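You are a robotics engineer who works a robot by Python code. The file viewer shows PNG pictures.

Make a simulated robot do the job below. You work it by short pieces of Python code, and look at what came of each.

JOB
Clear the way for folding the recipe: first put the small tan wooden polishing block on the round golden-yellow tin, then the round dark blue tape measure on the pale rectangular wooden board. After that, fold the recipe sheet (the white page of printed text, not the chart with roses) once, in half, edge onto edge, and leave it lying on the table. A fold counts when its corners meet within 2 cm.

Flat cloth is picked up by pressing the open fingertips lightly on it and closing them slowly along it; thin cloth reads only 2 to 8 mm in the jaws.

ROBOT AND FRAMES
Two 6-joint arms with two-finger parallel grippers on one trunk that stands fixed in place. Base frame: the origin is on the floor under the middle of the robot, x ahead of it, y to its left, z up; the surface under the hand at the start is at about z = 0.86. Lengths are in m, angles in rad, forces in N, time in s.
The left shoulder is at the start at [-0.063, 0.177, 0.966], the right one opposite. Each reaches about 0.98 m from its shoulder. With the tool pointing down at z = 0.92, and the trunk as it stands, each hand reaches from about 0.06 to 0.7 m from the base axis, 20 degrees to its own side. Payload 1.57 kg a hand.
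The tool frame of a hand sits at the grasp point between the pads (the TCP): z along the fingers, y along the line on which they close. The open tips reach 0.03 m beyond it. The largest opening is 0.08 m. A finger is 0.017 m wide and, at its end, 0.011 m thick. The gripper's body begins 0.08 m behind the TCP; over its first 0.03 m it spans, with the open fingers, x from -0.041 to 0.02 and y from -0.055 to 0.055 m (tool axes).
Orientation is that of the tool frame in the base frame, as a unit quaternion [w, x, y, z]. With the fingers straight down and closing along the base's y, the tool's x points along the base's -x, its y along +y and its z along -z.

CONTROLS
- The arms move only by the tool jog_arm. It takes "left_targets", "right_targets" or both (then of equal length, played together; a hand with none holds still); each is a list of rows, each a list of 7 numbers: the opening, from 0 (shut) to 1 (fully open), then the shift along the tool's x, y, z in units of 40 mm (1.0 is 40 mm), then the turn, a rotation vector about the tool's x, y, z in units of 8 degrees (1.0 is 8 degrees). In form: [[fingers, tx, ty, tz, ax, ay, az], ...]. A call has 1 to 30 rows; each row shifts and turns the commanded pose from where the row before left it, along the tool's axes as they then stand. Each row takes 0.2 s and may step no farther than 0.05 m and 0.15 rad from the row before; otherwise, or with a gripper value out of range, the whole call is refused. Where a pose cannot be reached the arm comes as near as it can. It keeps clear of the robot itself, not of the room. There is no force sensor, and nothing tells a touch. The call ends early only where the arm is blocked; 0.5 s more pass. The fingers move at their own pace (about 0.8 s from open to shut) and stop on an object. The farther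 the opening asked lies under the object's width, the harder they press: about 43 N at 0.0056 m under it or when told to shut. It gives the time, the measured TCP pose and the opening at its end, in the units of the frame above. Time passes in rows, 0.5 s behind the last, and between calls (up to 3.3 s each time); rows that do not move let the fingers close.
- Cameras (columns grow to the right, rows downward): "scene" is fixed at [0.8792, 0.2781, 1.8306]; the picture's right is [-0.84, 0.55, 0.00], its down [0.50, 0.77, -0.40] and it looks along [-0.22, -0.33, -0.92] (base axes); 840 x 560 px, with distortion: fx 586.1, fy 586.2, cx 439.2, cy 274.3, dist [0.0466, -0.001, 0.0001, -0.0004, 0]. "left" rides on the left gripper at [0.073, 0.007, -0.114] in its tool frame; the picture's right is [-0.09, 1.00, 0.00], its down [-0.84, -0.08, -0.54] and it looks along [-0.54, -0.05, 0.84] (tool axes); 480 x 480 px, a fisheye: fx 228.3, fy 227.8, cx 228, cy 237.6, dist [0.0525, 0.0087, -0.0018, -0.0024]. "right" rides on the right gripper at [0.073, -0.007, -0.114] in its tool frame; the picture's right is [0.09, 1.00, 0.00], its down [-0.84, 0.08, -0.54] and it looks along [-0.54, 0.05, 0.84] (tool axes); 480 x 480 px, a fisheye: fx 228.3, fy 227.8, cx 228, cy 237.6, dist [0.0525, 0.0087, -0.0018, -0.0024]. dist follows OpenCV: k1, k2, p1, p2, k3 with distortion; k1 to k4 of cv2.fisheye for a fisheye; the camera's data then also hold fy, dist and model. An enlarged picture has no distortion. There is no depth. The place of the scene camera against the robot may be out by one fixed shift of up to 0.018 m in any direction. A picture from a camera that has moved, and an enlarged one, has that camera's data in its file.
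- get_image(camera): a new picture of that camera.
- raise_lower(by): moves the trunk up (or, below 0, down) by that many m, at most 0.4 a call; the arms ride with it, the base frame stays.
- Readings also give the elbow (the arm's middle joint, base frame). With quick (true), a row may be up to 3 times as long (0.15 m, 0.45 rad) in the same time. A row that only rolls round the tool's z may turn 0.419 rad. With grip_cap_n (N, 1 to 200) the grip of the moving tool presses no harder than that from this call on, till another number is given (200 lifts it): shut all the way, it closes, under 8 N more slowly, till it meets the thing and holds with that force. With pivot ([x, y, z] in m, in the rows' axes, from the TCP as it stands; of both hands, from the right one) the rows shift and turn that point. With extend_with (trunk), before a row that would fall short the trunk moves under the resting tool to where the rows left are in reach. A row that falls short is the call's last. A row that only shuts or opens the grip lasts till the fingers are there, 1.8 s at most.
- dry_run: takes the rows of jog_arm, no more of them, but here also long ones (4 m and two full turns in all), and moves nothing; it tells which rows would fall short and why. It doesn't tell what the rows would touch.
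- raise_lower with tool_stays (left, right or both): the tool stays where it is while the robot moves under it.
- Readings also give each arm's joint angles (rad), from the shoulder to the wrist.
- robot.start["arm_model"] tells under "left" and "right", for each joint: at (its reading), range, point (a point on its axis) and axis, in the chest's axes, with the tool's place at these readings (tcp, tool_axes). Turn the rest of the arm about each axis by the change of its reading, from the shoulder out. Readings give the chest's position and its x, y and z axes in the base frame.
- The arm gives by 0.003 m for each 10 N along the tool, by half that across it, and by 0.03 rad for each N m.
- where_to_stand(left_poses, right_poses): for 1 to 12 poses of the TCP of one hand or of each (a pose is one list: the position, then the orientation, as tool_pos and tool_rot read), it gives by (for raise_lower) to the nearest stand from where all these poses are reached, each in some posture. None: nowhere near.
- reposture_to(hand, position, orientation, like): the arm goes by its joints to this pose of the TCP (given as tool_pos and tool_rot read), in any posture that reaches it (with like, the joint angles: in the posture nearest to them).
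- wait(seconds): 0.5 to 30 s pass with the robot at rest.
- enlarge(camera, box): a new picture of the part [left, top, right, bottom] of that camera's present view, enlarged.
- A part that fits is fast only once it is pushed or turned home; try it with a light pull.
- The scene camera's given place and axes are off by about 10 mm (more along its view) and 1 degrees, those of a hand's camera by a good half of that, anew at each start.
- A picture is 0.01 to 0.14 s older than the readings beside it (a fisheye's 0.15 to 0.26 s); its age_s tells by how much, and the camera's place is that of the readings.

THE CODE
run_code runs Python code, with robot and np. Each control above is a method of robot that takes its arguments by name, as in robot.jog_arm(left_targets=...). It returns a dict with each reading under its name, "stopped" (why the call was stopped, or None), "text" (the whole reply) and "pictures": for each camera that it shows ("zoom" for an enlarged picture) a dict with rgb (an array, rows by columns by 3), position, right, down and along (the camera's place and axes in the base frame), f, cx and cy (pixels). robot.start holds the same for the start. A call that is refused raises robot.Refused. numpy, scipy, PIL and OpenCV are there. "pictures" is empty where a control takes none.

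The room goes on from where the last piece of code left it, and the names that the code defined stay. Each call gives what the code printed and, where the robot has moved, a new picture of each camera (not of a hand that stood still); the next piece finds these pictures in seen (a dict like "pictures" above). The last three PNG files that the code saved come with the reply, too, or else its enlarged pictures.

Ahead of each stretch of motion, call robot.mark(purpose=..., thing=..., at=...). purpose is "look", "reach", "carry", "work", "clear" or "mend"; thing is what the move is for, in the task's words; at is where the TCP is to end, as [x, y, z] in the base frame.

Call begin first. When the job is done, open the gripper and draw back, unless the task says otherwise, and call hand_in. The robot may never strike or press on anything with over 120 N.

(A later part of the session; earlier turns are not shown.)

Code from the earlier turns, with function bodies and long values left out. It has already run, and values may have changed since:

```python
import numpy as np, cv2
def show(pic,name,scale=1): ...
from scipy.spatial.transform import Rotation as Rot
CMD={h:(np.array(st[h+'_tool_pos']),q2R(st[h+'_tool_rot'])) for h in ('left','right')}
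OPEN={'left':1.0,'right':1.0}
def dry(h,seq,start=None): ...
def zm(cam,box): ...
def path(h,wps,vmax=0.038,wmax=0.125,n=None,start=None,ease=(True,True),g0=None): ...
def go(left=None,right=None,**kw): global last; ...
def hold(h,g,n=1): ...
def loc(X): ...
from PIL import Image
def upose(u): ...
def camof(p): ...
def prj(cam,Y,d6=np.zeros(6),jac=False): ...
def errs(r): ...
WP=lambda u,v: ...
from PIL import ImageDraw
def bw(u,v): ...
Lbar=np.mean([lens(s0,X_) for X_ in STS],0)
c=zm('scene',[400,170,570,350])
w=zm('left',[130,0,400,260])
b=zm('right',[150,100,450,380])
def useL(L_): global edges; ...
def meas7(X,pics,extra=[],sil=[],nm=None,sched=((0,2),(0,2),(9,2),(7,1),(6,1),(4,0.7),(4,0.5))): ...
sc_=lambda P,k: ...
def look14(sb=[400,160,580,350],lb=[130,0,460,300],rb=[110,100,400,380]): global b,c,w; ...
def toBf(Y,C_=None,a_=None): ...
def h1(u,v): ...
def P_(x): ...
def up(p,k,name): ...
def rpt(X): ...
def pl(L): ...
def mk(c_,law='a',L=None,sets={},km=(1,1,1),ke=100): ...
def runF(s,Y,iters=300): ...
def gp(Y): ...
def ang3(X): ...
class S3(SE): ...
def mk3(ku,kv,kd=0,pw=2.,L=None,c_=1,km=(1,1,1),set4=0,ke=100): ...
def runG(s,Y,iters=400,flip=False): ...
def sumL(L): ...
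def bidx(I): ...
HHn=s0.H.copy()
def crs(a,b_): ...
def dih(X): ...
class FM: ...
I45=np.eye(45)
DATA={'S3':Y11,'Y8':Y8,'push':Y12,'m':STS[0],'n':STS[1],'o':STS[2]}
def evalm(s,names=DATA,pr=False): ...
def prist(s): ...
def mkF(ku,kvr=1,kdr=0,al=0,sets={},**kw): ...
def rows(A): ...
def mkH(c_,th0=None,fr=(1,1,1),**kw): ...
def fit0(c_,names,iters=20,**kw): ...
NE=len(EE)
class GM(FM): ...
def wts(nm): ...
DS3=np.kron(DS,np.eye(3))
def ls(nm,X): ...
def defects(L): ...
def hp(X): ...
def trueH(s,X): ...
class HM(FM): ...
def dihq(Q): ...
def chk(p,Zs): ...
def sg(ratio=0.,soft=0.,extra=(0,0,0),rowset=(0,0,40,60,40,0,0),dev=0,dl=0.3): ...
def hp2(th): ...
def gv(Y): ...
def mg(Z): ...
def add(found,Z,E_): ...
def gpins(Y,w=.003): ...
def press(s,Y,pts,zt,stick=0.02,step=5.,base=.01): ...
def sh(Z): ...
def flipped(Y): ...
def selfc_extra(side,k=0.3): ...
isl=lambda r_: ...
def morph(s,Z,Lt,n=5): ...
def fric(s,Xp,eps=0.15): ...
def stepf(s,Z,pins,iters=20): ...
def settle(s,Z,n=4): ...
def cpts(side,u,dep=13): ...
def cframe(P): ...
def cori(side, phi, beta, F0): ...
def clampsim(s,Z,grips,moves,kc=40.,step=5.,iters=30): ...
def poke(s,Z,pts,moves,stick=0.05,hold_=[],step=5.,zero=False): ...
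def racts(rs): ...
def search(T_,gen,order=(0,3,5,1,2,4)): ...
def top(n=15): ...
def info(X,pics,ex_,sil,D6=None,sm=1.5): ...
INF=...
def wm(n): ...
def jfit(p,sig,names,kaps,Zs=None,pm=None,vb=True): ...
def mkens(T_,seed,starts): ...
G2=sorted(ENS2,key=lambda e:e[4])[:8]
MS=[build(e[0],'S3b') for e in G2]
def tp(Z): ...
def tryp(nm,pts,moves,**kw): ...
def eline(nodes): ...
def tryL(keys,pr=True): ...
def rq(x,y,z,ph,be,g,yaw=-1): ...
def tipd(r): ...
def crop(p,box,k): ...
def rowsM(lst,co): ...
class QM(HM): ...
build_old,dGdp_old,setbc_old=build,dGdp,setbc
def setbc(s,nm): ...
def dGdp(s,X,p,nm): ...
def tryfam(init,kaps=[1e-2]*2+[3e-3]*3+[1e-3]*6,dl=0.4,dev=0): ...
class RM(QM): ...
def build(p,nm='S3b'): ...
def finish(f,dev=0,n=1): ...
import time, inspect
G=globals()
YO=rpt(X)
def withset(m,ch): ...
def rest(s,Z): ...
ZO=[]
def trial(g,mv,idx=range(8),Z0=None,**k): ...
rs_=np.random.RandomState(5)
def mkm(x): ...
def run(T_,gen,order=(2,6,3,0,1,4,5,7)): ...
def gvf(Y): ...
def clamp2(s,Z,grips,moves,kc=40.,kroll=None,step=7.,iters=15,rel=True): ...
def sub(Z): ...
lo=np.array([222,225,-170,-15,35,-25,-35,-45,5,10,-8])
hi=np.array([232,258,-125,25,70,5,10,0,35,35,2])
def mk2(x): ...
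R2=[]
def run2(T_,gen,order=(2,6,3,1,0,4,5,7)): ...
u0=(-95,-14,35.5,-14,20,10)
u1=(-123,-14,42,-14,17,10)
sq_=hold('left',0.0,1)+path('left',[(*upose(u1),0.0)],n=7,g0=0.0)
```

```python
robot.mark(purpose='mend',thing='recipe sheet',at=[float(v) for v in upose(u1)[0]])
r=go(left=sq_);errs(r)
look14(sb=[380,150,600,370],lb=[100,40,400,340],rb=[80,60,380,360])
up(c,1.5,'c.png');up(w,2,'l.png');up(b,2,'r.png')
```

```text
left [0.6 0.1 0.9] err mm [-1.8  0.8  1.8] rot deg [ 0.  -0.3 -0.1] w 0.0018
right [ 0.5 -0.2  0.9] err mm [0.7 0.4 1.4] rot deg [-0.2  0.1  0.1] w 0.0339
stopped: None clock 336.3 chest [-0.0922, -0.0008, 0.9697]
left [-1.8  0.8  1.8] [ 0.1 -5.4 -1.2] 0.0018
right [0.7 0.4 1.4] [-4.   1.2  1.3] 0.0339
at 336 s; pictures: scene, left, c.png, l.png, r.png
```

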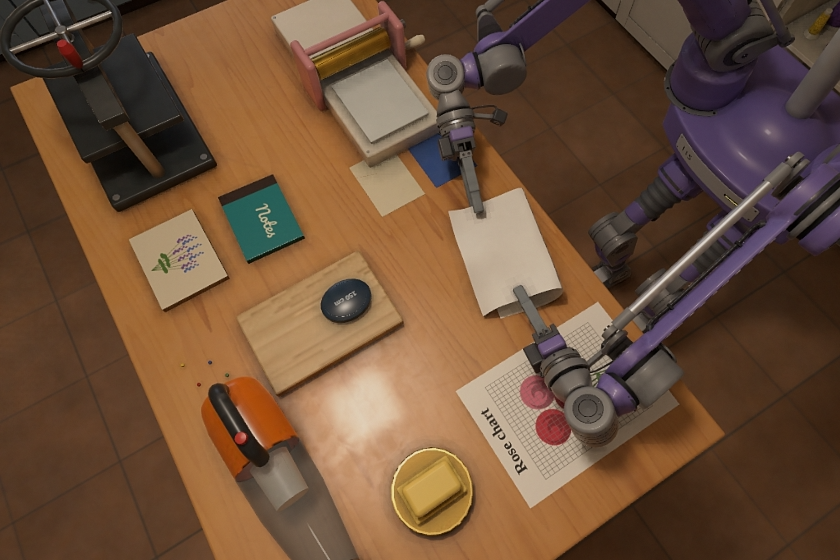

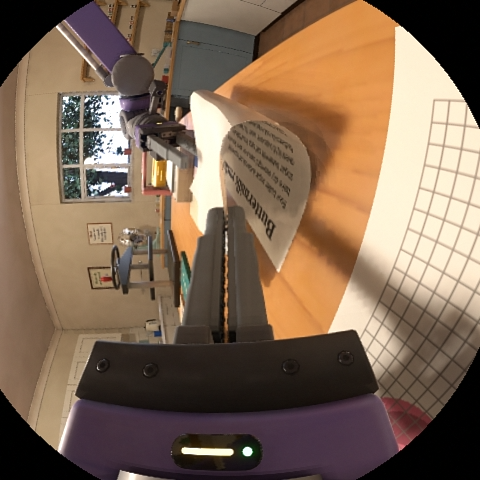

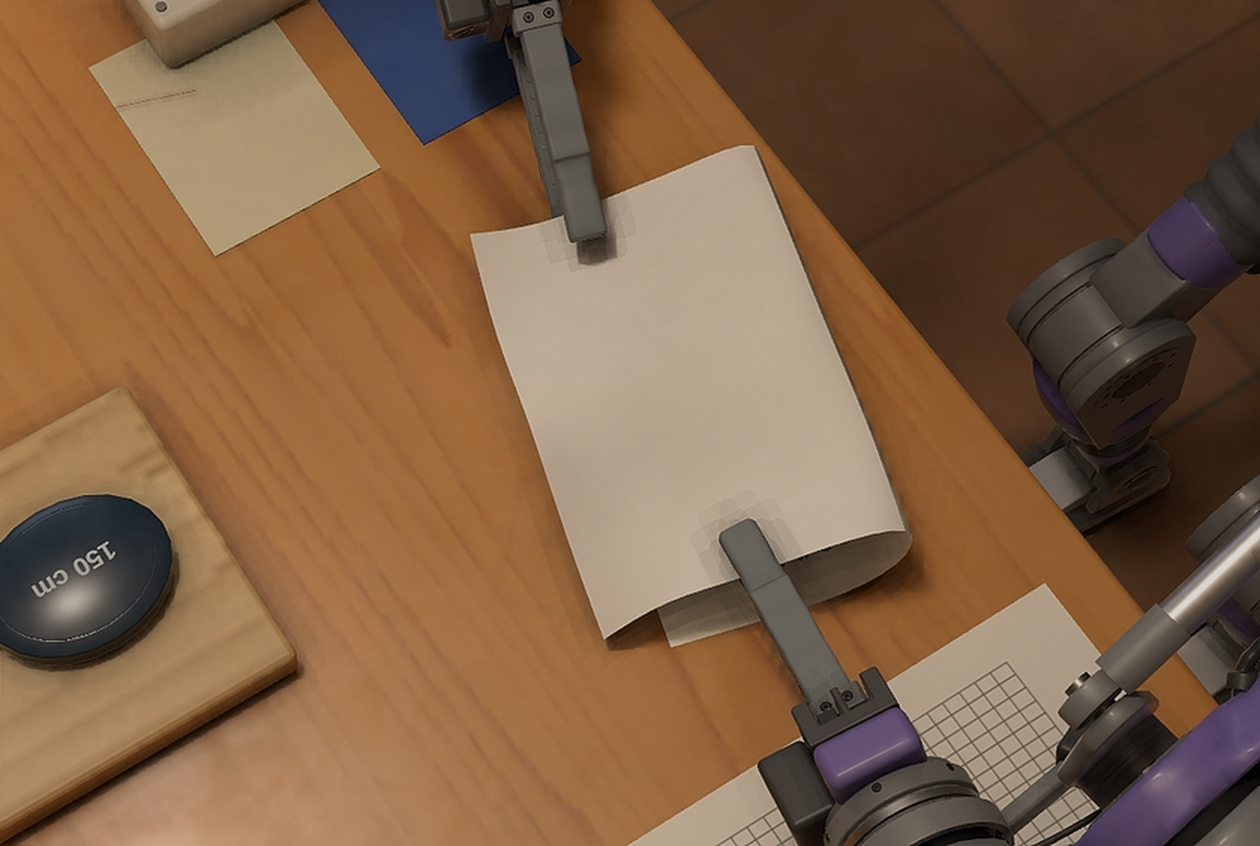

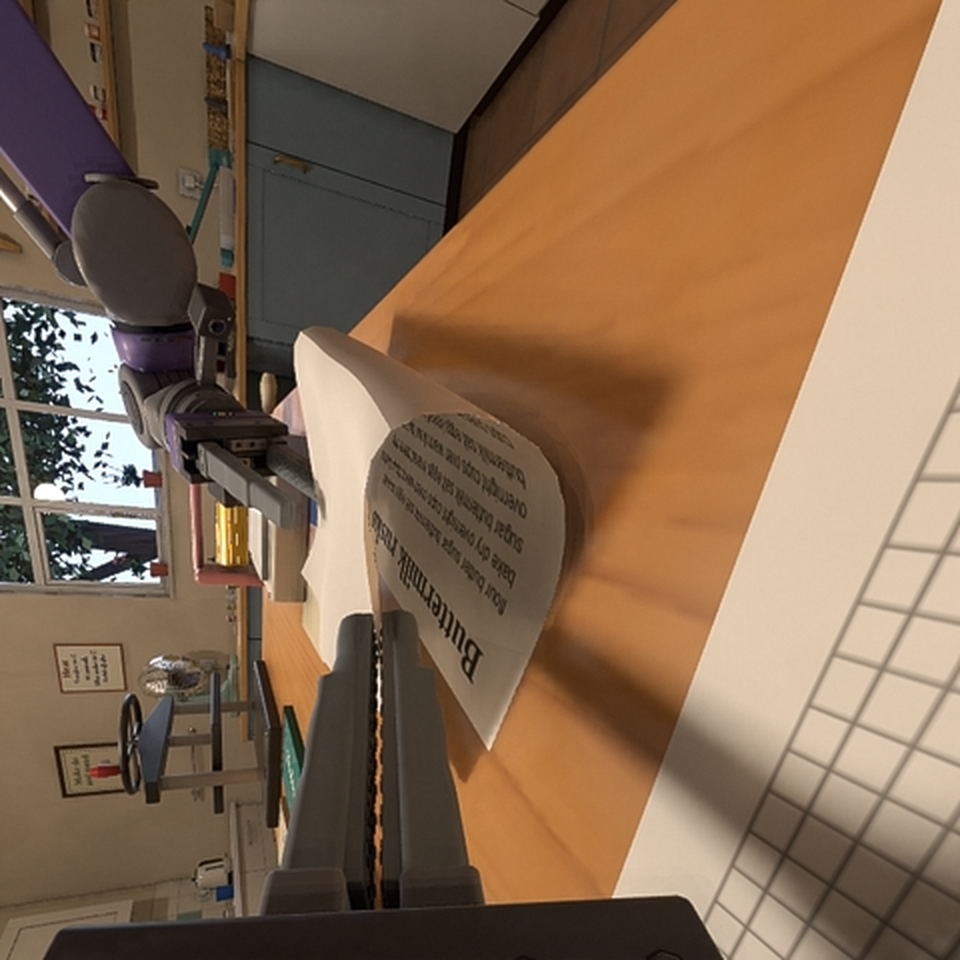

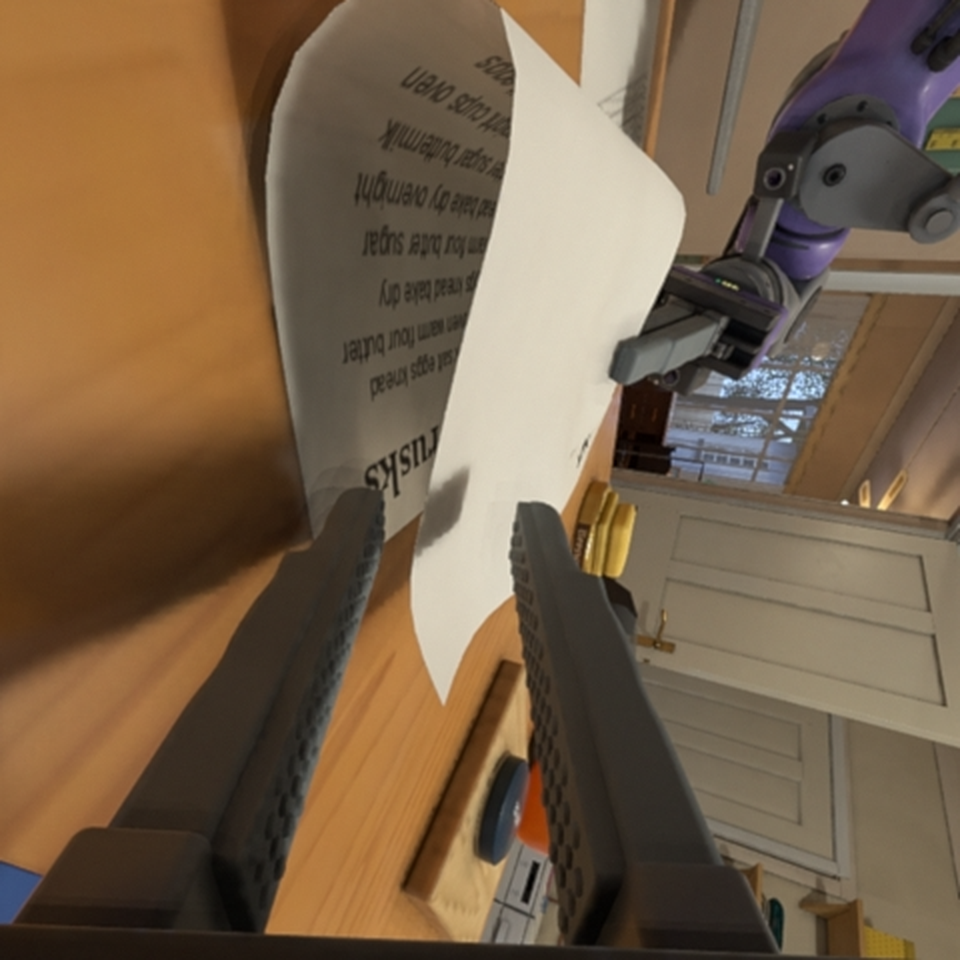

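```python
ex_=[(0,np.array([[297,210],[297,0],[0,0.]]),sc_([(470,234),(606,639),(671,646)],1.5),3),
(1,np.array([[297,210.]]),sc_([(443,705)],2),2),
(2,np.array([[0,0.],[297,210]]),sc_([(490,748),(301,573)],2),2)]
sil=[(1,'R',sc_([(312,530),(290,400),(270,260),(267,170),(275,100),(295,50),(335,8),(500,8),(515,65),(510,150),(487,250),(460,350),(435,450),(418,530),(412,600),(422,655)],2),1.),
(1,'N',sc_([(452,680),(465,650),(490,617),(510,597)],2),1.),
(2,'L',sc_([(520,680),(550,610),(566,540),(560,480),(535,440),(505,425),(470,412),(425,415),(390,432),(370,465),(366,520),(372,580)],2),1.),
(0,'N',sc_([(482,285),(498,342),(520,405),(542,467),(565,530),(586,586)],1.5),1.5),
(0,'L',sc_([(630,622),(660,606),(700,591),(790,562),(840,542),(880,531),(720,633),(830,599),(880,577)],1.5),1.5),
(0,'R',sc_([(510,230),(545,220),(620,192),(680,170),(730,149)],1.5),1.5)]
Yg=np.zeros((9,5,3));pro=[(-92,3),(-129,1),(-166,3),(-199,20),(-197,57),(-161,52),(-126,44),(-90,35),(-54,28)]
for i,(x_,z_) in enumerate(pro):
    for j in range(5): Yg[i,j]=(x_,8-52*j*(1 if i<5 else 0.98),z_)
useL(Lbar); X,D6,M=meas7(toBf(Yg.reshape(-1,3)),[c,b,w],ex_,sil,sched=((0,2),(0,2),(0,1),(0,1),(9,1),(6,1),(4,1))); useL(None); YP=rpt(X);print(D6)
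print(X[[15,19,20,24]])
```

```text
[62, 98] [4.  4.9 0.2 0.  0.4 1.8 0.5 2.2 0.1 0.9 1.7 8.9 0.  0.3 3.5]
[[ 1.  1.  1.  2.  1.]
 [ 2.  3.  2.  2.  2.]
 [ 4.  4.  3.  3.  2.]
 [24. 21. 17. 15. 15.]
 [61. 57. 54. 52. 52.]
 [60. 59. 51. 41. 47.]
 [40. 40. 42. 47. 38.]
 [48. 36. 35. 46. 30.]
 [30. 38. 46. 33. 39.]]
[[ -88.   13.    1.  -84.  -91.    1.  -79. -195.    1.]
 [-125.   12.    2. -120.  -93.    2. -116. -197.    2.]
 [-162.   10.    4. -157.  -94.    3. -152. -199.    2.]
 [-192.    9.   24. -191.  -96.   17. -187. -201.   15.]
 [-191.    5.   61. -192.  -98.   54. -191. -202.   52.]
 [-156.    4.   60. -157.  -97.   51. -155. -200.   47.]
 [-124.    4.   40. -120.  -96.   42. -119. -199.   38.]
 [ -88.    6.   48.  -83.  -95.   35.  -83. -197.   30.]
 [ -56.   11.   30.  -48.  -92.   46.  -49. -194.   39.]]
 v1[ 0  1  0 -1] v2[31 27 22 20] v3[63 64 69 66] v4[ 95  87 100 113] v5[ 36  26  -4 -16] v6[-44  -7  18 -13] v7[ 24 -13 -19   9] other 46
B-C [32. -1. 29.] 43.2 A-D [30.  1. 38.] 48.9
[[-0.   0.1  0.   0.  -0.  -0. ]
 [-0.9 -0.8  0.8 -2.5  0.6  1.6]
 [ 0.9  0.5 -0.8  0.8  0.7  1.7]]
[[ 512.6   76.7  883.9]
 [ 453.3 -125.1  874.1]
 [ 512.6   73.   920.7]
 [ 449.7 -124.3  911.7]]
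at 336 s; pictures: none, as the robot has not moved
```

```python
def drawnet(Xs,pics,name,D6s=None,k=1.5):
    ims=[]
    for i,p in enumerate(pics):
        im=Image.fromarray(p['rgb']).resize((int(p['rgb'].shape[1]*k),int(p['rgb'].shape[0]*k)),Image.LANCZOS);dr=ImageDraw.Draw(im);cam=camof(p);d6=D6s[i] if D6s is not None else np.zeros(6);tt=np.linspace(0,1,60)
        for U in [np.c_[297*tt,0*tt],np.c_[297*tt,0*tt+210],np.c_[0*tt+297,210*tt],np.c_[0*tt,210*tt]]:
            q=prj(cam,WP(U[:,0],U[:,1])@Xs,d6,True)[0];dr.line([tuple((a+.5)*k-.5) for a in q],fill='red')
        ims.append(np.array(im.resize((int(im.width*720/im.height),720))))
    show(np.hstack(ims),name)
drawnet(X,[b,w],'w.png',D6[1:])
for i,m_ in enumerate(MS):
    m_.pin([(I45[0],YP[0],[.0003,.003,0])]+[(bw(*q),bw(*q)@YP,[5,5,5]) for q in cpts('L',226,20)]);Z=m_.relax(YP);print(gp(Z),np.sqrt(((Z-YP)**2).sum(1).mean()).round(1),Z[40:,2].round(0),Z[[15,20,25],2].round(0))
```

```text
B-C [ 8. -4. 43.] 44 A-D [11.  8. 13.] 19 23.3 [45. 37.  5. 12. 15.] [ 6. 33. 47.]
B-C [ 6. -2. 47.] 48 A-D [12. 11.  8.] 18 24.4 [49. 38.  3.  5.  9.] [ 4. 30. 46.]
B-C [ 7. -0. 42.] 42 A-D [12. 12. 10.] 20 23.8 [43. 36.  3.  8. 11.] [ 3. 29. 44.]
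B-C [ 1.  2. 33.] 33 A-D [ 6. 11. 15.] 20 27.1 [34.  8.  2. 11. 16.] [ 1. 22. 38.]
B-C [-1.  2. 36.] 36 A-D [ 3. 10. 12.] 16 28.0 [37.  9.  3.  8. 13.] [ 1. 20. 37.]
B-C [-13.   8.  14.] 20 A-D [ 2. 10. 13.] 16 28.7 [14. 10.  3. 10. 14.] [ 1. 19. 37.]
B-C [-10.   8.  16.] 21 A-D [ 3. 10. 15.] 18 28.2 [17. 13.  3. 11. 16.] [ 1. 19. 37.]
B-C [ 4.  1. 33.] 33 A-D [ 8. 10. 15.] 19 25.3 [34.  7.  2. 10. 15.] [ 1. 24. 39.]
at 336 s; pictures: w.png
```

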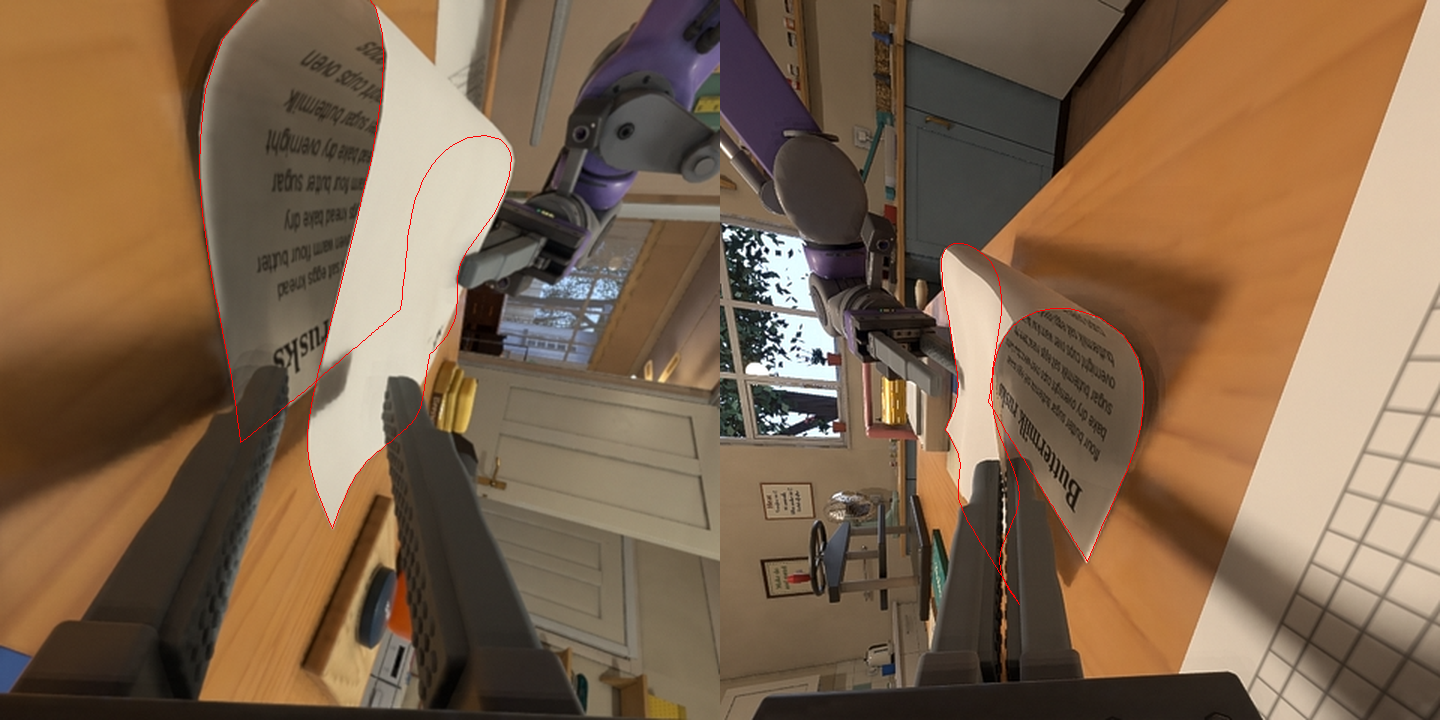

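```python
c0,w0_,b0=c,w,b
r=robot.wait(seconds=2.0);print(r['text'][:60])
look14(sb=[380,150,600,370],lb=[100,40,400,340],rb=[80,60,380,360])
d=lambda p,q:np.clip(128+3*(p['rgb'].astype(int)-q['rgb'].astype(int)),0,255).astype(np.uint8)
show(np.hstack([d(c,c0)[:480,200:680],d(w,w0_),d(b,b0)]),'d.png',1.3)
```

```text
clock: 338.4
left_tool_pos: [0.5761, 0.0627, 0.9131]
left_to
at 338 s; pictures: scene, w.png, d.png
```

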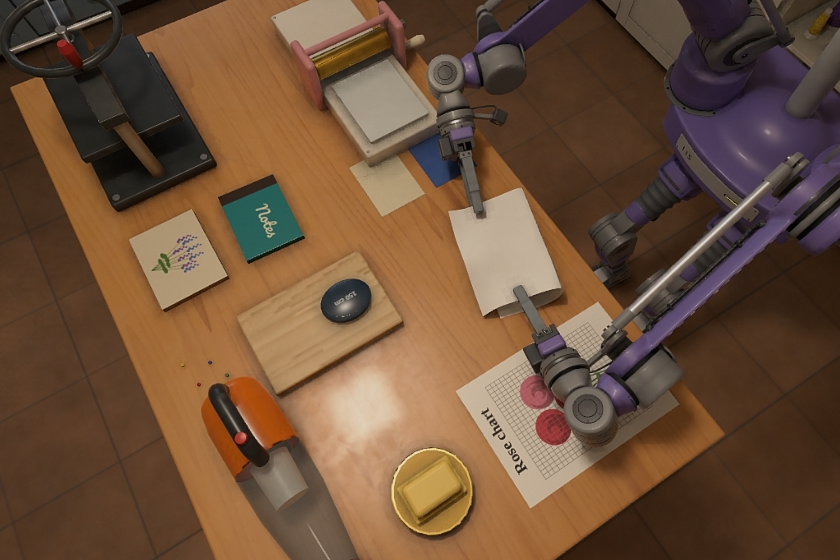

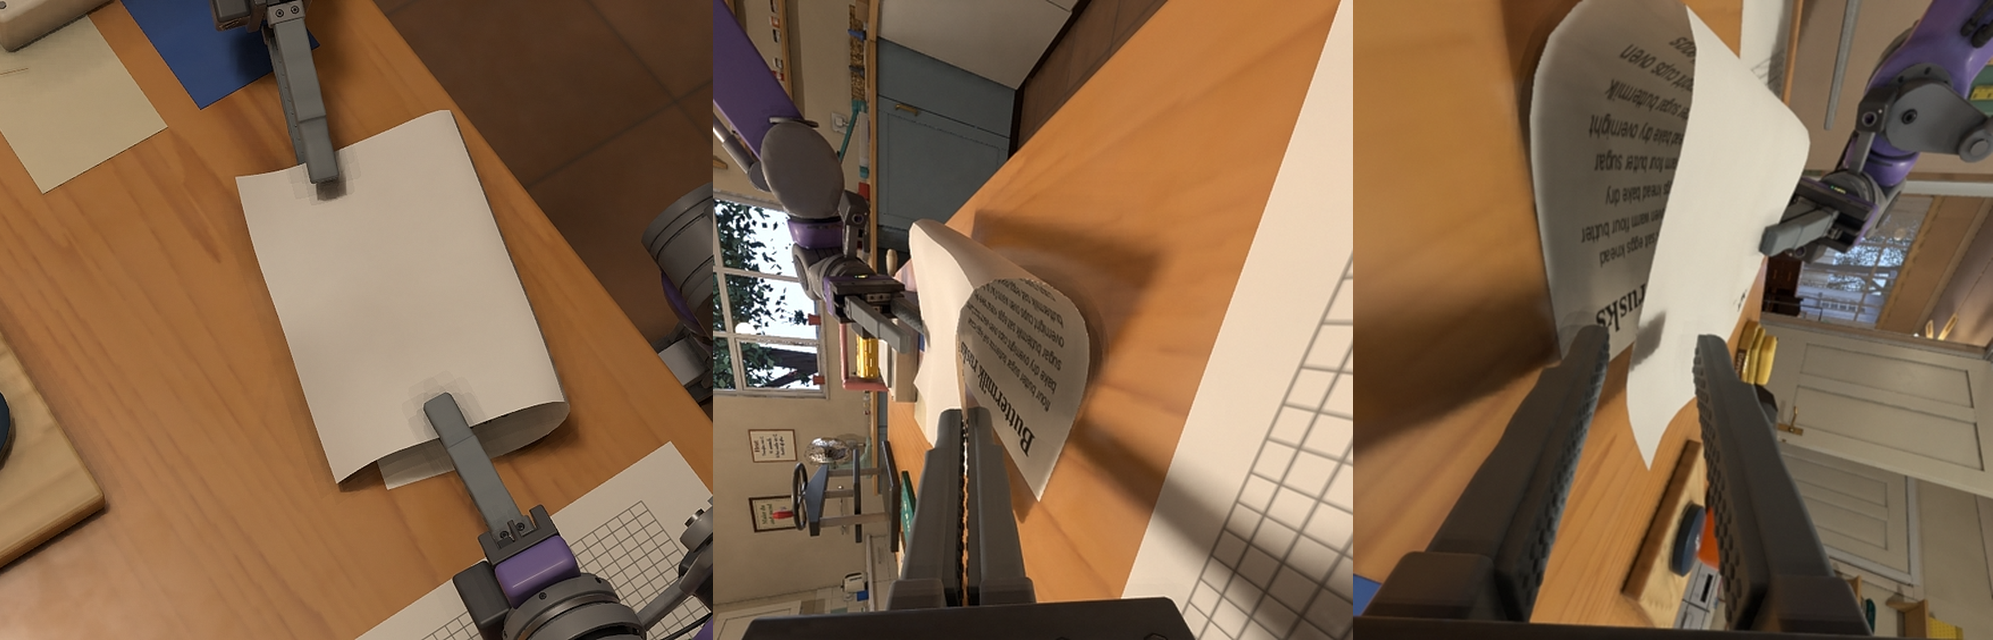

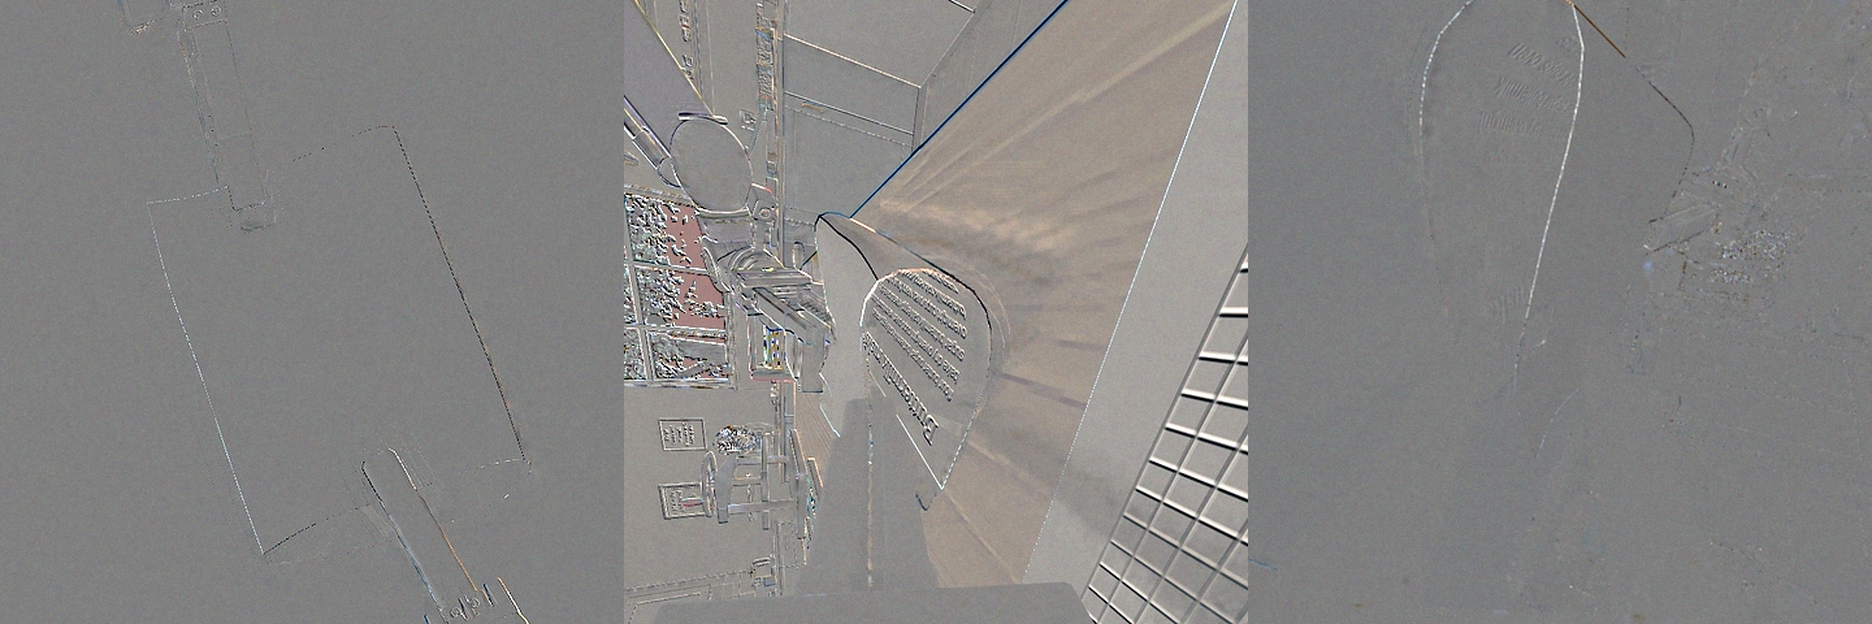

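```python
zr=zm('right',[190,120,340,290]);zl=zm('left',[160,110,280,250]);zs=zm('scene',[435,175,575,325])
up(zr,2,'r.png');up(zl,2,'l.png')
g_=zs['rgb'].astype(float).mean(2);g_=cv2.GaussianBlur(g_,(0,0),2);m_=np.median(g_[230:330,380:460]);show(np.clip(128+(g_-m_)*9,0,255),'c.png',1.5)
```

```text
at 338 s; pictures: r.png, l.png, c.png
```

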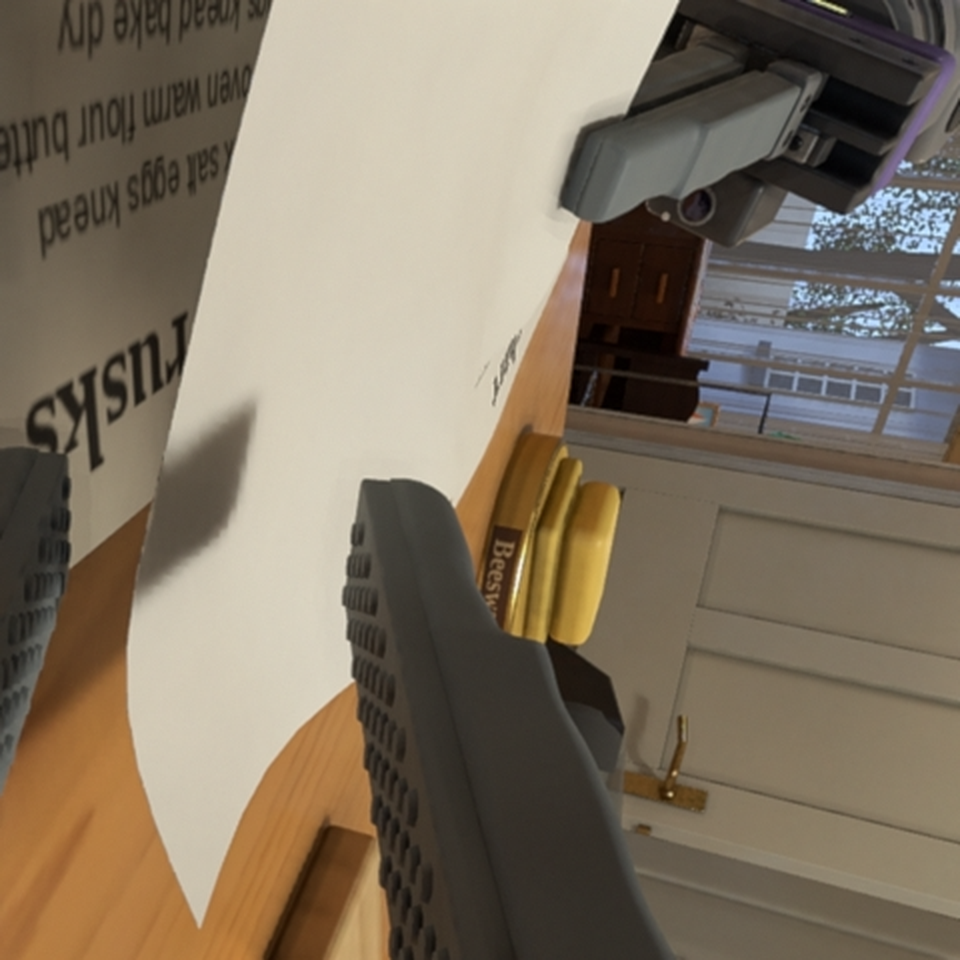

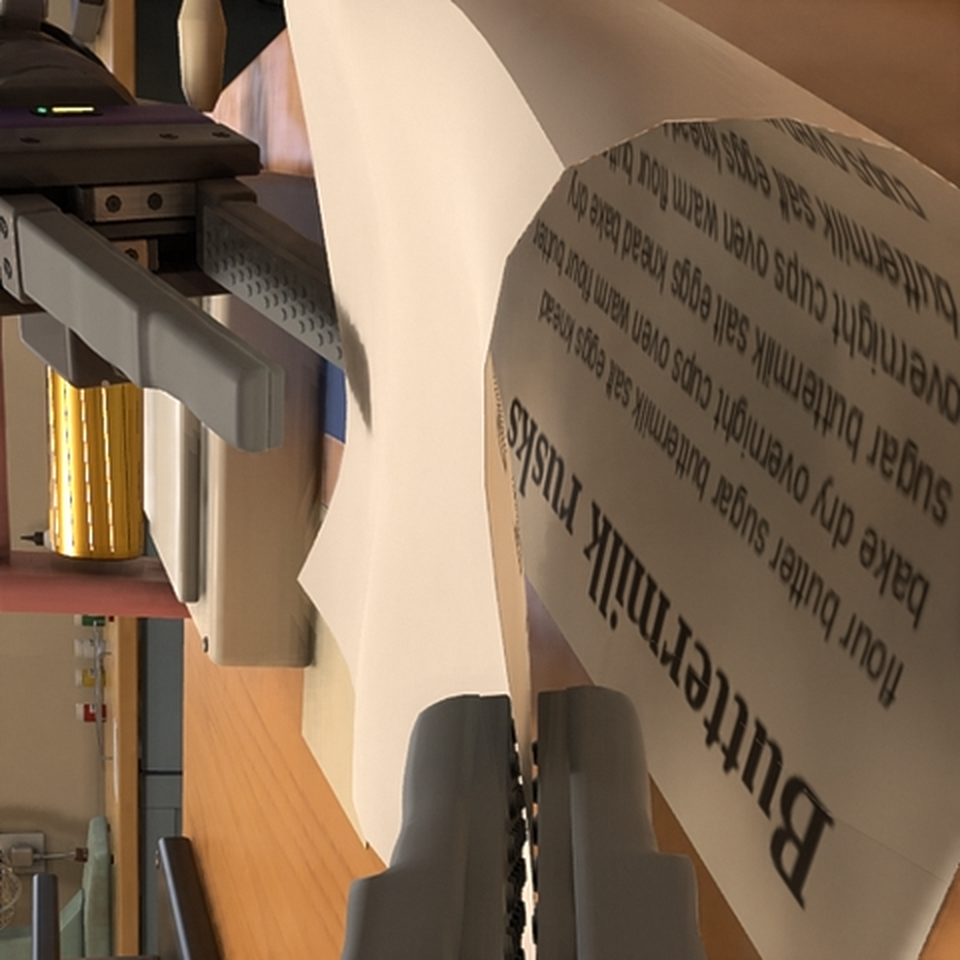

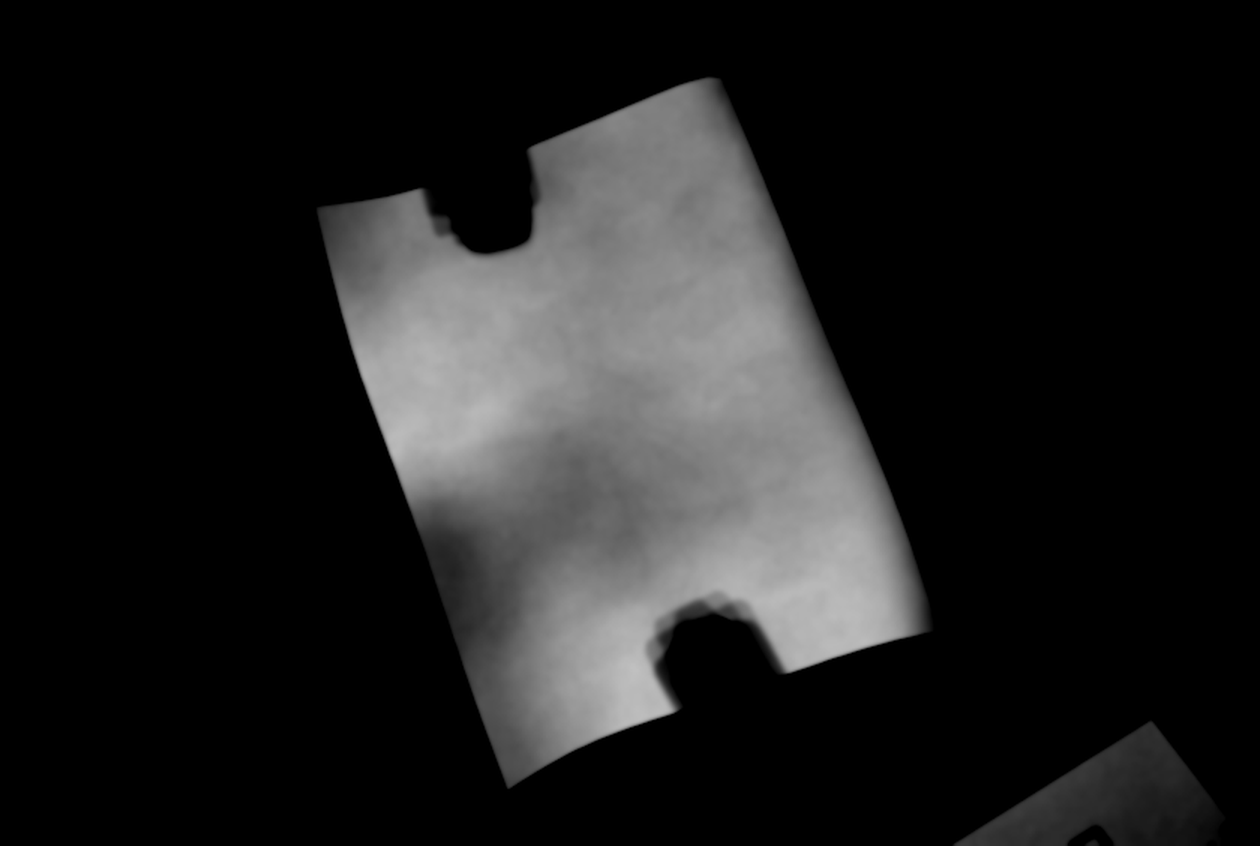

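```python
Yg=YP.copy().reshape(9,5,3);Yo=YO.reshape(9,5,3)
for i in range(5,9):
    base=np.linspace(Yg[i,0,2] if i not in(6,7) else (48 if i==6 else 41),Yg[i,4,2],5);dev_=Yo[i,:,2]-np.linspace(Yo[i,0,2],Yo[i,4,2],5);Yg[i,:,2]=base+dev_
pics=[c,b,w]
ex2=ex_+[(3,np.array([[297,210.]]),sc_([(200,928)],2),2),(4,np.array([[297,210.]]),sc_([(299,580)],2),2)]
sil2=sil+[(3,'N',sc_([(218,878),(240,818),(268,765),(303,725),(350,688)],2),1.),(3,'R',sc_([(172,865),(145,790),(128,715),(133,610),(155,490),(195,310),(232,160),(265,20)],2),1.),
(4,'N',sc_([(320,612),(345,660)],2),1.),(4,'R',sc_([(320,535),(340,480),(347,420),(338,330),(322,200),(300,70)],2),1.),(4,'L',sc_([(505,660),(495,570),(486,470),(487,360),(505,260),(565,168),(665,122),(780,118),(900,150)],2),1.)]
useL(Lbar); X,D6,M=meas7(toBf(Yg.reshape(-1,3)),[c,b,w,zr,zl],ex2,sil2,sched=((0,2),(0,2),(0,1),(0,1),(9,1),(6,1),(4,1))); useL(None); YP=rpt(X);print(D6)
```

```text
[61, 89, 22, 103] [ 4.2  3.3  0.5  1.6  0.3  0.   1.6  0.1  0.4  1.9  0.7  3.5  0.1  1.   1.1  0.2  0.2  0.   0.7  2.3 11.1  0.2  0.3  5. ]
[[ 1.  1.  1.  2.  1.]
 [ 3.  2.  2.  2.  2.]
 [ 4.  4.  3.  3.  2.]
 [24. 20. 17. 15. 14.]
 [61. 56. 54. 52. 52.]
 [59. 60. 51. 41. 46.]
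 [44. 42. 48. 39. 38.]
 [37. 29. 51. 44. 30.]
 [11. 23. 46. 32. 39.]]
[[ -88.   12.    1.  -83.  -91.    1.  -79. -195.    1.]
 [-124.   12.    3. -120.  -93.    2. -115. -197.    2.]
 [-161.   10.    4. -156.  -94.    3. -152. -199.    2.]
 [-192.    9.   24. -190.  -96.   17. -187. -201.   14.]
 [-191.    5.   61. -193.  -98.   54. -190. -202.   52.]
 [-156.    4.   59. -158.  -97.   51. -154. -199.   46.]
 [-122.    4.   44. -121.  -96.   48. -118. -199.   38.]
 [ -86.    3.   37.  -84.  -94.   51.  -83. -197.   30.]
 [ -59.    5.   11.  -47.  -92.   46.  -48. -194.   39.]]
 v1[ 0  1  1 -1] v2[30 26 22 19] v3[64 62 67 65] v4[ 98  88  99 113] v5[ 31  25 -13  -6] v6[-18  15  -8 -21] v7[24 15 16  6] other 42
B-C [29. -7. 11.] 31.9 A-D [30.  1. 38.] 48.6
[[-0.   0.1  0.   0.1 -0.1 -0. ]
 [-0.8 -1.7  0.8 -2.   0.6  1.2]
 [ 0.4  0.  -0.3  0.4  0.7  1.7]
 [-1.7 -0.7  0.1 -1.8  0.8  1.1]
 [ 0.4  1.6 -0.5  0.3  0.6  1.5]]
at 338 s; pictures: none, as the robot has not moved
```

```python
DATA['O']=YO.copy();DATA['P']=YP.copy()
_setbcK=setbc
def setbc(s,nm):
    if nm in('O','P'):
        Y=DATA[nm];s.edge=None;s.fl=np.ones(45);l=[(I45[0],Y[0],[.01,.01,0]),(I45[4],Y[4],[.01,.003,0])]
        if nm=='O': l+=[(bw(u,v),bw(u,v)@Y,[.005,.003,.05]) for u,v in ((226,8),(216,205))]
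        else: l+=[(bw(*q),bw(*q)@Y,[.1,.1,.2]) for q in cpts('L',226,20)]
        s.pin(l)
    else: _setbcK(s,nm)
build=build_old;dGdp=dGdp_old
FOLD=('S3','Y8','push','pr','S3b','K','O','P')
print(build_old.__globals__ is G)
```

```text
True
at 338 s; pictures: none, as the robot has not moved
```

```python
print({k:[np.shape(x) for x in v] for k,v in INF.items()}); print(DS3.shape)
```

```text
{'Y8': [(45, 3), (49, 135), (49,)], 'push': [(45, 3), (51, 135), (51,)], 'pr': [(45, 3), (56, 135), (56,)], 'S3b': [(45, 3), (52, 135), (52,)], 'K': [(45, 3), (54, 135), (54,)]}
(135, 135)
at 338 s; pictures: none, as the robot has not moved
```

```python
t0=time.time()
INF['P']=info(X,[c,b,w,zr,zl],ex2,sil2,D6);DATA['P']=INF['P'][0]
_wts0=wts
def wts(nm): return _wts0('Y8' if nm=='O' else nm)
G3=[]
def refit(g_,D=None,sig=None,names=None):
    p,_,sig0,pm,_c=g_;p=p.copy();pm=pm.copy();sig=sig0 if sig is None else sig;names=names or list(DATA)
    if D: p[0]=pm[0]=np.log(D)
    p,Zs=jfit(p,sig,names,[1e-2]*2+[3e-3]*2+[1e-3]*4,pm=pm,vb=False);p,Zs=jfit(p,sig,names,[3e-4]*5+[1e-4]*5+[3e-5]*4+[1e-5]*3+[0]*4,Zs,pm=pm);return p,Zs,sig,pm,jfit.cost
print(list(DATA))
for i in (0,1,4):
    G3.append(refit(G2[i]));print(round(time.time()-t0))
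```

```text
['S3', 'Y8', 'push', 'm', 'n', 'o', 'pr', 'S3b', 'K', 'O', 'P']
cost [ 70.  41.  64. 106.  32.  68.  49. 134. 143. 132. 521.] prior 184 D 8.1 ratios [0.7 1.6] soft 1.35 extra [  4.  25. -10.] sets [10. 18. -9.] dev 10
13
cost [ 24. 153.  58.  99.  59. 134.  81.  55. 230. 125. 131.] prior 173 D 3.1 ratios [0.3 2.4] soft 0.10 extra [0. 0. 0.] sets [18. 44. -6.] dev 12
23
cost [140.  98.  49. 136.  37.  53.  51.  65. 271. 156. 111.] prior 182 D 5.0 ratios [0.3 1.5] soft 1.29 extra [ 5. 14.  3.] sets [14. 37. -6.] dev 9
32
at 338 s; pictures: none, as the robot has not moved
```

```python
t0=time.time()
for i in (2,3,5,6,7):
    G3.append(refit(G2[i]))
for i,D_ in ((1,9),(3,9),(4,12),(5,7)):
    G3.append(refit(G2[i],D=D_,sig=sg(0.6,0.4,(10,10,10),rowset=(10,20,40,60,40,30,20),dev=10,dl=0.4)))
print(time.time()-t0)
for g_ in G3:
    p_=g_[0];print(np.exp(p_[0]).round(1),np.exp(p_[1:3]).round(1),p_[3].round(2),np.degrees(p_[4:7]).round(0),np.degrees(p_[7:14]).round(0),round(g_[4]))
```

```text
cost [140. 205.  68. 109.  58.  63. 107. 184. 243. 115. 126.] prior 137 D 2.9 ratios [0.5 3.1] soft 0.10 extra [0. 0. 0.] sets [12. 38. -5.] dev 10
cost [ 120. 1734.  110.  258.  291.  235.  255.  284.  377.  381.  560.] prior 72 D 4.2 ratios [0.7 1.5] soft 0.10 extra [0. 0. 0.] sets [17. 63.  0.] dev 7
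cost [ 81. 137.  79. 110.  37.  52.  98. 214. 331. 135. 148.] prior 108 D 3.2 ratios [0.4 3. ] soft 0.10 extra [0. 0. 0.] sets [18. 46. -6.] dev 9
cost [ 109. 1547.   69.  125.   82.   82.   69.  272.  349.  197.  596.] prior 105 D 3.7 ratios [0.7 1.8] soft 0.94 extra [-5.  0. 11.] sets [15. 42. -0.] dev 8
cost [357.  83.  56. 153.  65.  80.  50. 481. 305. 140. 182.] prior 158 D 5.6 ratios [0.6 1.5] soft 1.09 extra [ 3. -4. 17.] sets [  4.  46. -18.] dev 9
cost [142.  88. 315.  96.  49.  56.  52. 345. 305. 179. 143.] prior 132 D 4.6 ratios [0.9 1.7] soft 1.22 extra [-1.  1. -3.] sets [19. 51. -1.] dev 10
cost [ 58.  69.  62.  93.  29.  60.  62.  54.  90. 126.  81.] prior 127 D 6.3 ratios [1.1 1.7] soft 1.07 extra [ 5. -1. -3.] sets [  4.  43. -20.] dev 9
cost [113.  78. 280.  83.  42.  71.  60. 257. 299.  97.  96.] prior 139 D 4.2 ratios [0.5 2. ] soft 1.40 extra [ -7.  15. -24.] sets [29. 51. 39.] dev 9
cost [ 404. 1457.  101.  165.  287.  140.  563.  263.  365.  814.  171.] prior 80 D 4.7 ratios [0.6 1.6] soft 1.31 extra [-7. -0.  4.] sets [32. 61. -2.] dev 7
100.22964763641357
8.1 [0.7 1.6] 1.35 [  4.  25. -10.] [ 0.  0. 10. 18. -9.  0.  0.] 1360
3.1 [0.3 2.4] 0.1 [0. 0. 0.] [ 0.  0. 18. 44. -6.  0.  0.] 1149
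5.0 [0.3 1.5] 1.29 [ 5. 14.  3.] [ 0.  0. 14. 37. -6.  0.  0.] 1166
2.9 [0.5 3.1] 0.1 [0. 0. 0.] [ 0.  0. 12. 38. -5.  0.  0.] 1416
4.2 [0.7 1.5] 0.1 [0. 0. 0.] [ 0.  0. 17. 63.  0.  0.  0.] 4605
3.2 [0.4 3. ] 0.1 [0. 0. 0.] [ 0.  0. 18. 46. -6.  0.  0.] 1423
3.7 [0.7 1.8] 0.94 [-5.  0. 11.] [ 0.  0. 15. 42. -0.  0.  0.] 3496
5.6 [0.6 1.5] 1.09 [ 3. -4. 17.] [  0.   0.   4.  46. -18.   0.   0.] 1954
4.6 [0.9 1.7] 1.22 [-1.  1. -3.] [  8.  14.  19.  51.  -1.   0. -57.] 1771
6.3 [1.1 1.7] 1.07 [ 5. -1. -3.] [  1.   3.   4.  43. -20. -13. -41.] 783
4.2 [0.5 2. ] 1.4 [ -7.  15. -24.] [  1.  27.  29.  51.  39.   5. -39.] 1475
4.7 [0.6 1.6] 1.31 [-7. -0.  4.] [  1.  20.  32.  61.  -2.   3. -38.] 4731
at 338 s; pictures: none, as the robot has not moved
```

```python
gb=G3[9];pb=gb[0].copy()
def showp(p):
    s=build(p,'S3b');th=np.degrees(s.th0);A1=np.full((9,4),np.nan);A2=np.full((8,5),np.nan);A3=np.full((8,4),np.nan)
    for h_,t_ in zip(HHn,th):
        i,j=sorted(h_[:2])
        if j-i==1: A1[i//5,i%5]=t_
        elif j-i==5: A2[i//5,i%5]=t_
        else: A3[i//5,min(i%5,j%5)]=t_
    for i in range(8): print('v%d'%i,A1[i].round(0),' col',A2[i,1:4].round(0),' diag',A3[i].round(0))
showp(pb)
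_setbc2=setbc
FRP=0.004
def setbc(s,nm):
    _setbc2(s,nm)
    if nm in('S3','S3b','Y8','push') and FRP:
        Y=DATA[nm];l=list(zip(s.W,s.P,s.w));ks={'Y8':[40,41],'push':[38,39]}.get(nm,[40,41,39,43])
        l+=[(I45[k],Y[k],[FRP,FRP/2,0]) for k in ks];s.pin(l)
hrow_=np.array([min(h_[:2])//5 for h_ in HHn])
def sg2(ratio=0.,soft=0.,dflap=15,dlow=4,dl=0.5,rows=(3,10,30,60,30,25,30),extra=(5,5,5)):
    return np.r_[0.7,ratio,ratio,soft,np.radians(extra),np.radians(rows),np.radians(np.where(hrow_>=4,dflap,dlow)),np.full(NE,dl)]
G4=[];t0=time.time()
def fitfrom(p,sig,pm,Zs=None,first=([1e-2]*2+[3e-3]*2+[1e-3]*4),names=None,vb=True):
    names=names or list(DATA);p=np.where(sig>0,p,pm)
    if first: p,Zs=jfit(p,sig,names,first,Zs,pm=pm,vb=False)
    p,Zs=jfit(p,sig,names,[3e-4]*5+[1e-4]*5+[3e-5]*4+[1e-5]*3+[0]*5,Zs,pm=pm,vb=vb);return p,Zs,sig,pm,jfit.cost,(((p-pm)[sig>0]/sig[sig>0])**2).sum()
pmA=np.zeros_like(pb);pmA[0]=np.log(7);pmA[3]=1.;pmA[10]=np.radians(45)
for sig in [sg2(0.6,0.4),sg2(0.6,0),sg2(0,0),sg2(0,0,dflap=25),sg2(0,0.4)]:
    G4.append(fitfrom(pb,sig,pmA));print(round(time.time()-t0),np.degrees(G4[-1][0][7:14]).round(0))
```

```text
v0 [nan nan nan nan]  col [-0.  0. -3.]  diag [ 3.  0.  2. -1.]
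v1 [  8.   6.   2. -11.]  col [ 3. -7. -4.]  diag [  2. -22. -16.   1.]
v2 [ 8.  7.  4. -5.]  col [-6. -3.  1.]  diag [-18.  -6.  -1.  10.]
v3 [-4.  1. 16. 20.]  col [-0.  3.  1.]  diag [-24. -20. -22.   8.]
v4 [32. 34. 42. 52.]  col [ 3. -5.  5.]  diag [ -8.  -9.  12. -37.]
v5 [-21. -25. -27. -24.]  col [-10.  -2.  -5.]  diag [ -1.  15. -18.  -7.]
v6 [-19. -14. -15. -11.]  col [-4. -3. -2.]  diag [  2.  14.  -2. -14.]
v7 [-34. -36. -47. -49.]  col [-4.  7. -5.]  diag [ -7.  -6.  -7. -24.]
cost [ 66. 333. 141. 140.  59.  74.  43.  48. 345. 842. 951.] prior 57 D 4.8 ratios [0.7 1.8] soft 1.12 extra [-0.  2. -0.] sets [14. 39.  5.] dev 7
11 [  2.  13.  14.  39.   5.  -6. -43.]
cost [ 73. 318. 117. 135.  59.  54.  48.  74. 386. 641. 809.] prior 67 D 5.0 ratios [0.6 1.8] soft 1.00 extra [-1.  1. -0.] sets [14. 39.  3.] dev 8
24 [  2.  10.  14.  39.   3. -10. -50.]
cost [ 43.  93.  46. 149.  82.  93.  61.  46. 155. 131. 120.] prior 147 D 6.5 ratios [1. 1.] soft 1.00 extra [7. 7. 5.] sets [14. 31.  1.] dev 13
40 [  0.   9.  14.  31.   1. -12. -43.]
cost [ 44. 270. 137. 212.  77.  66.  58.  48. 203. 160. 110.] prior 76 D 5.9 ratios [1. 1.] soft 1.00 extra [3. 4. 1.] sets [21. 40.  3.] dev 15
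53 [  2.  12.  21.  40.   3.  -9. -51.]
cost [ 49. 188.  86. 117.  96.  73.  60. 129. 205.  95. 411.] prior 113 D 5.4 ratios [1. 1.] soft 1.61 extra [ 7.  1. -0.] sets [22. 54.  2.] dev 13
63 [  2.  21.  22.  54.   2.  -3. -28.]
at 338 s; pictures: none, as the robot has not moved
```

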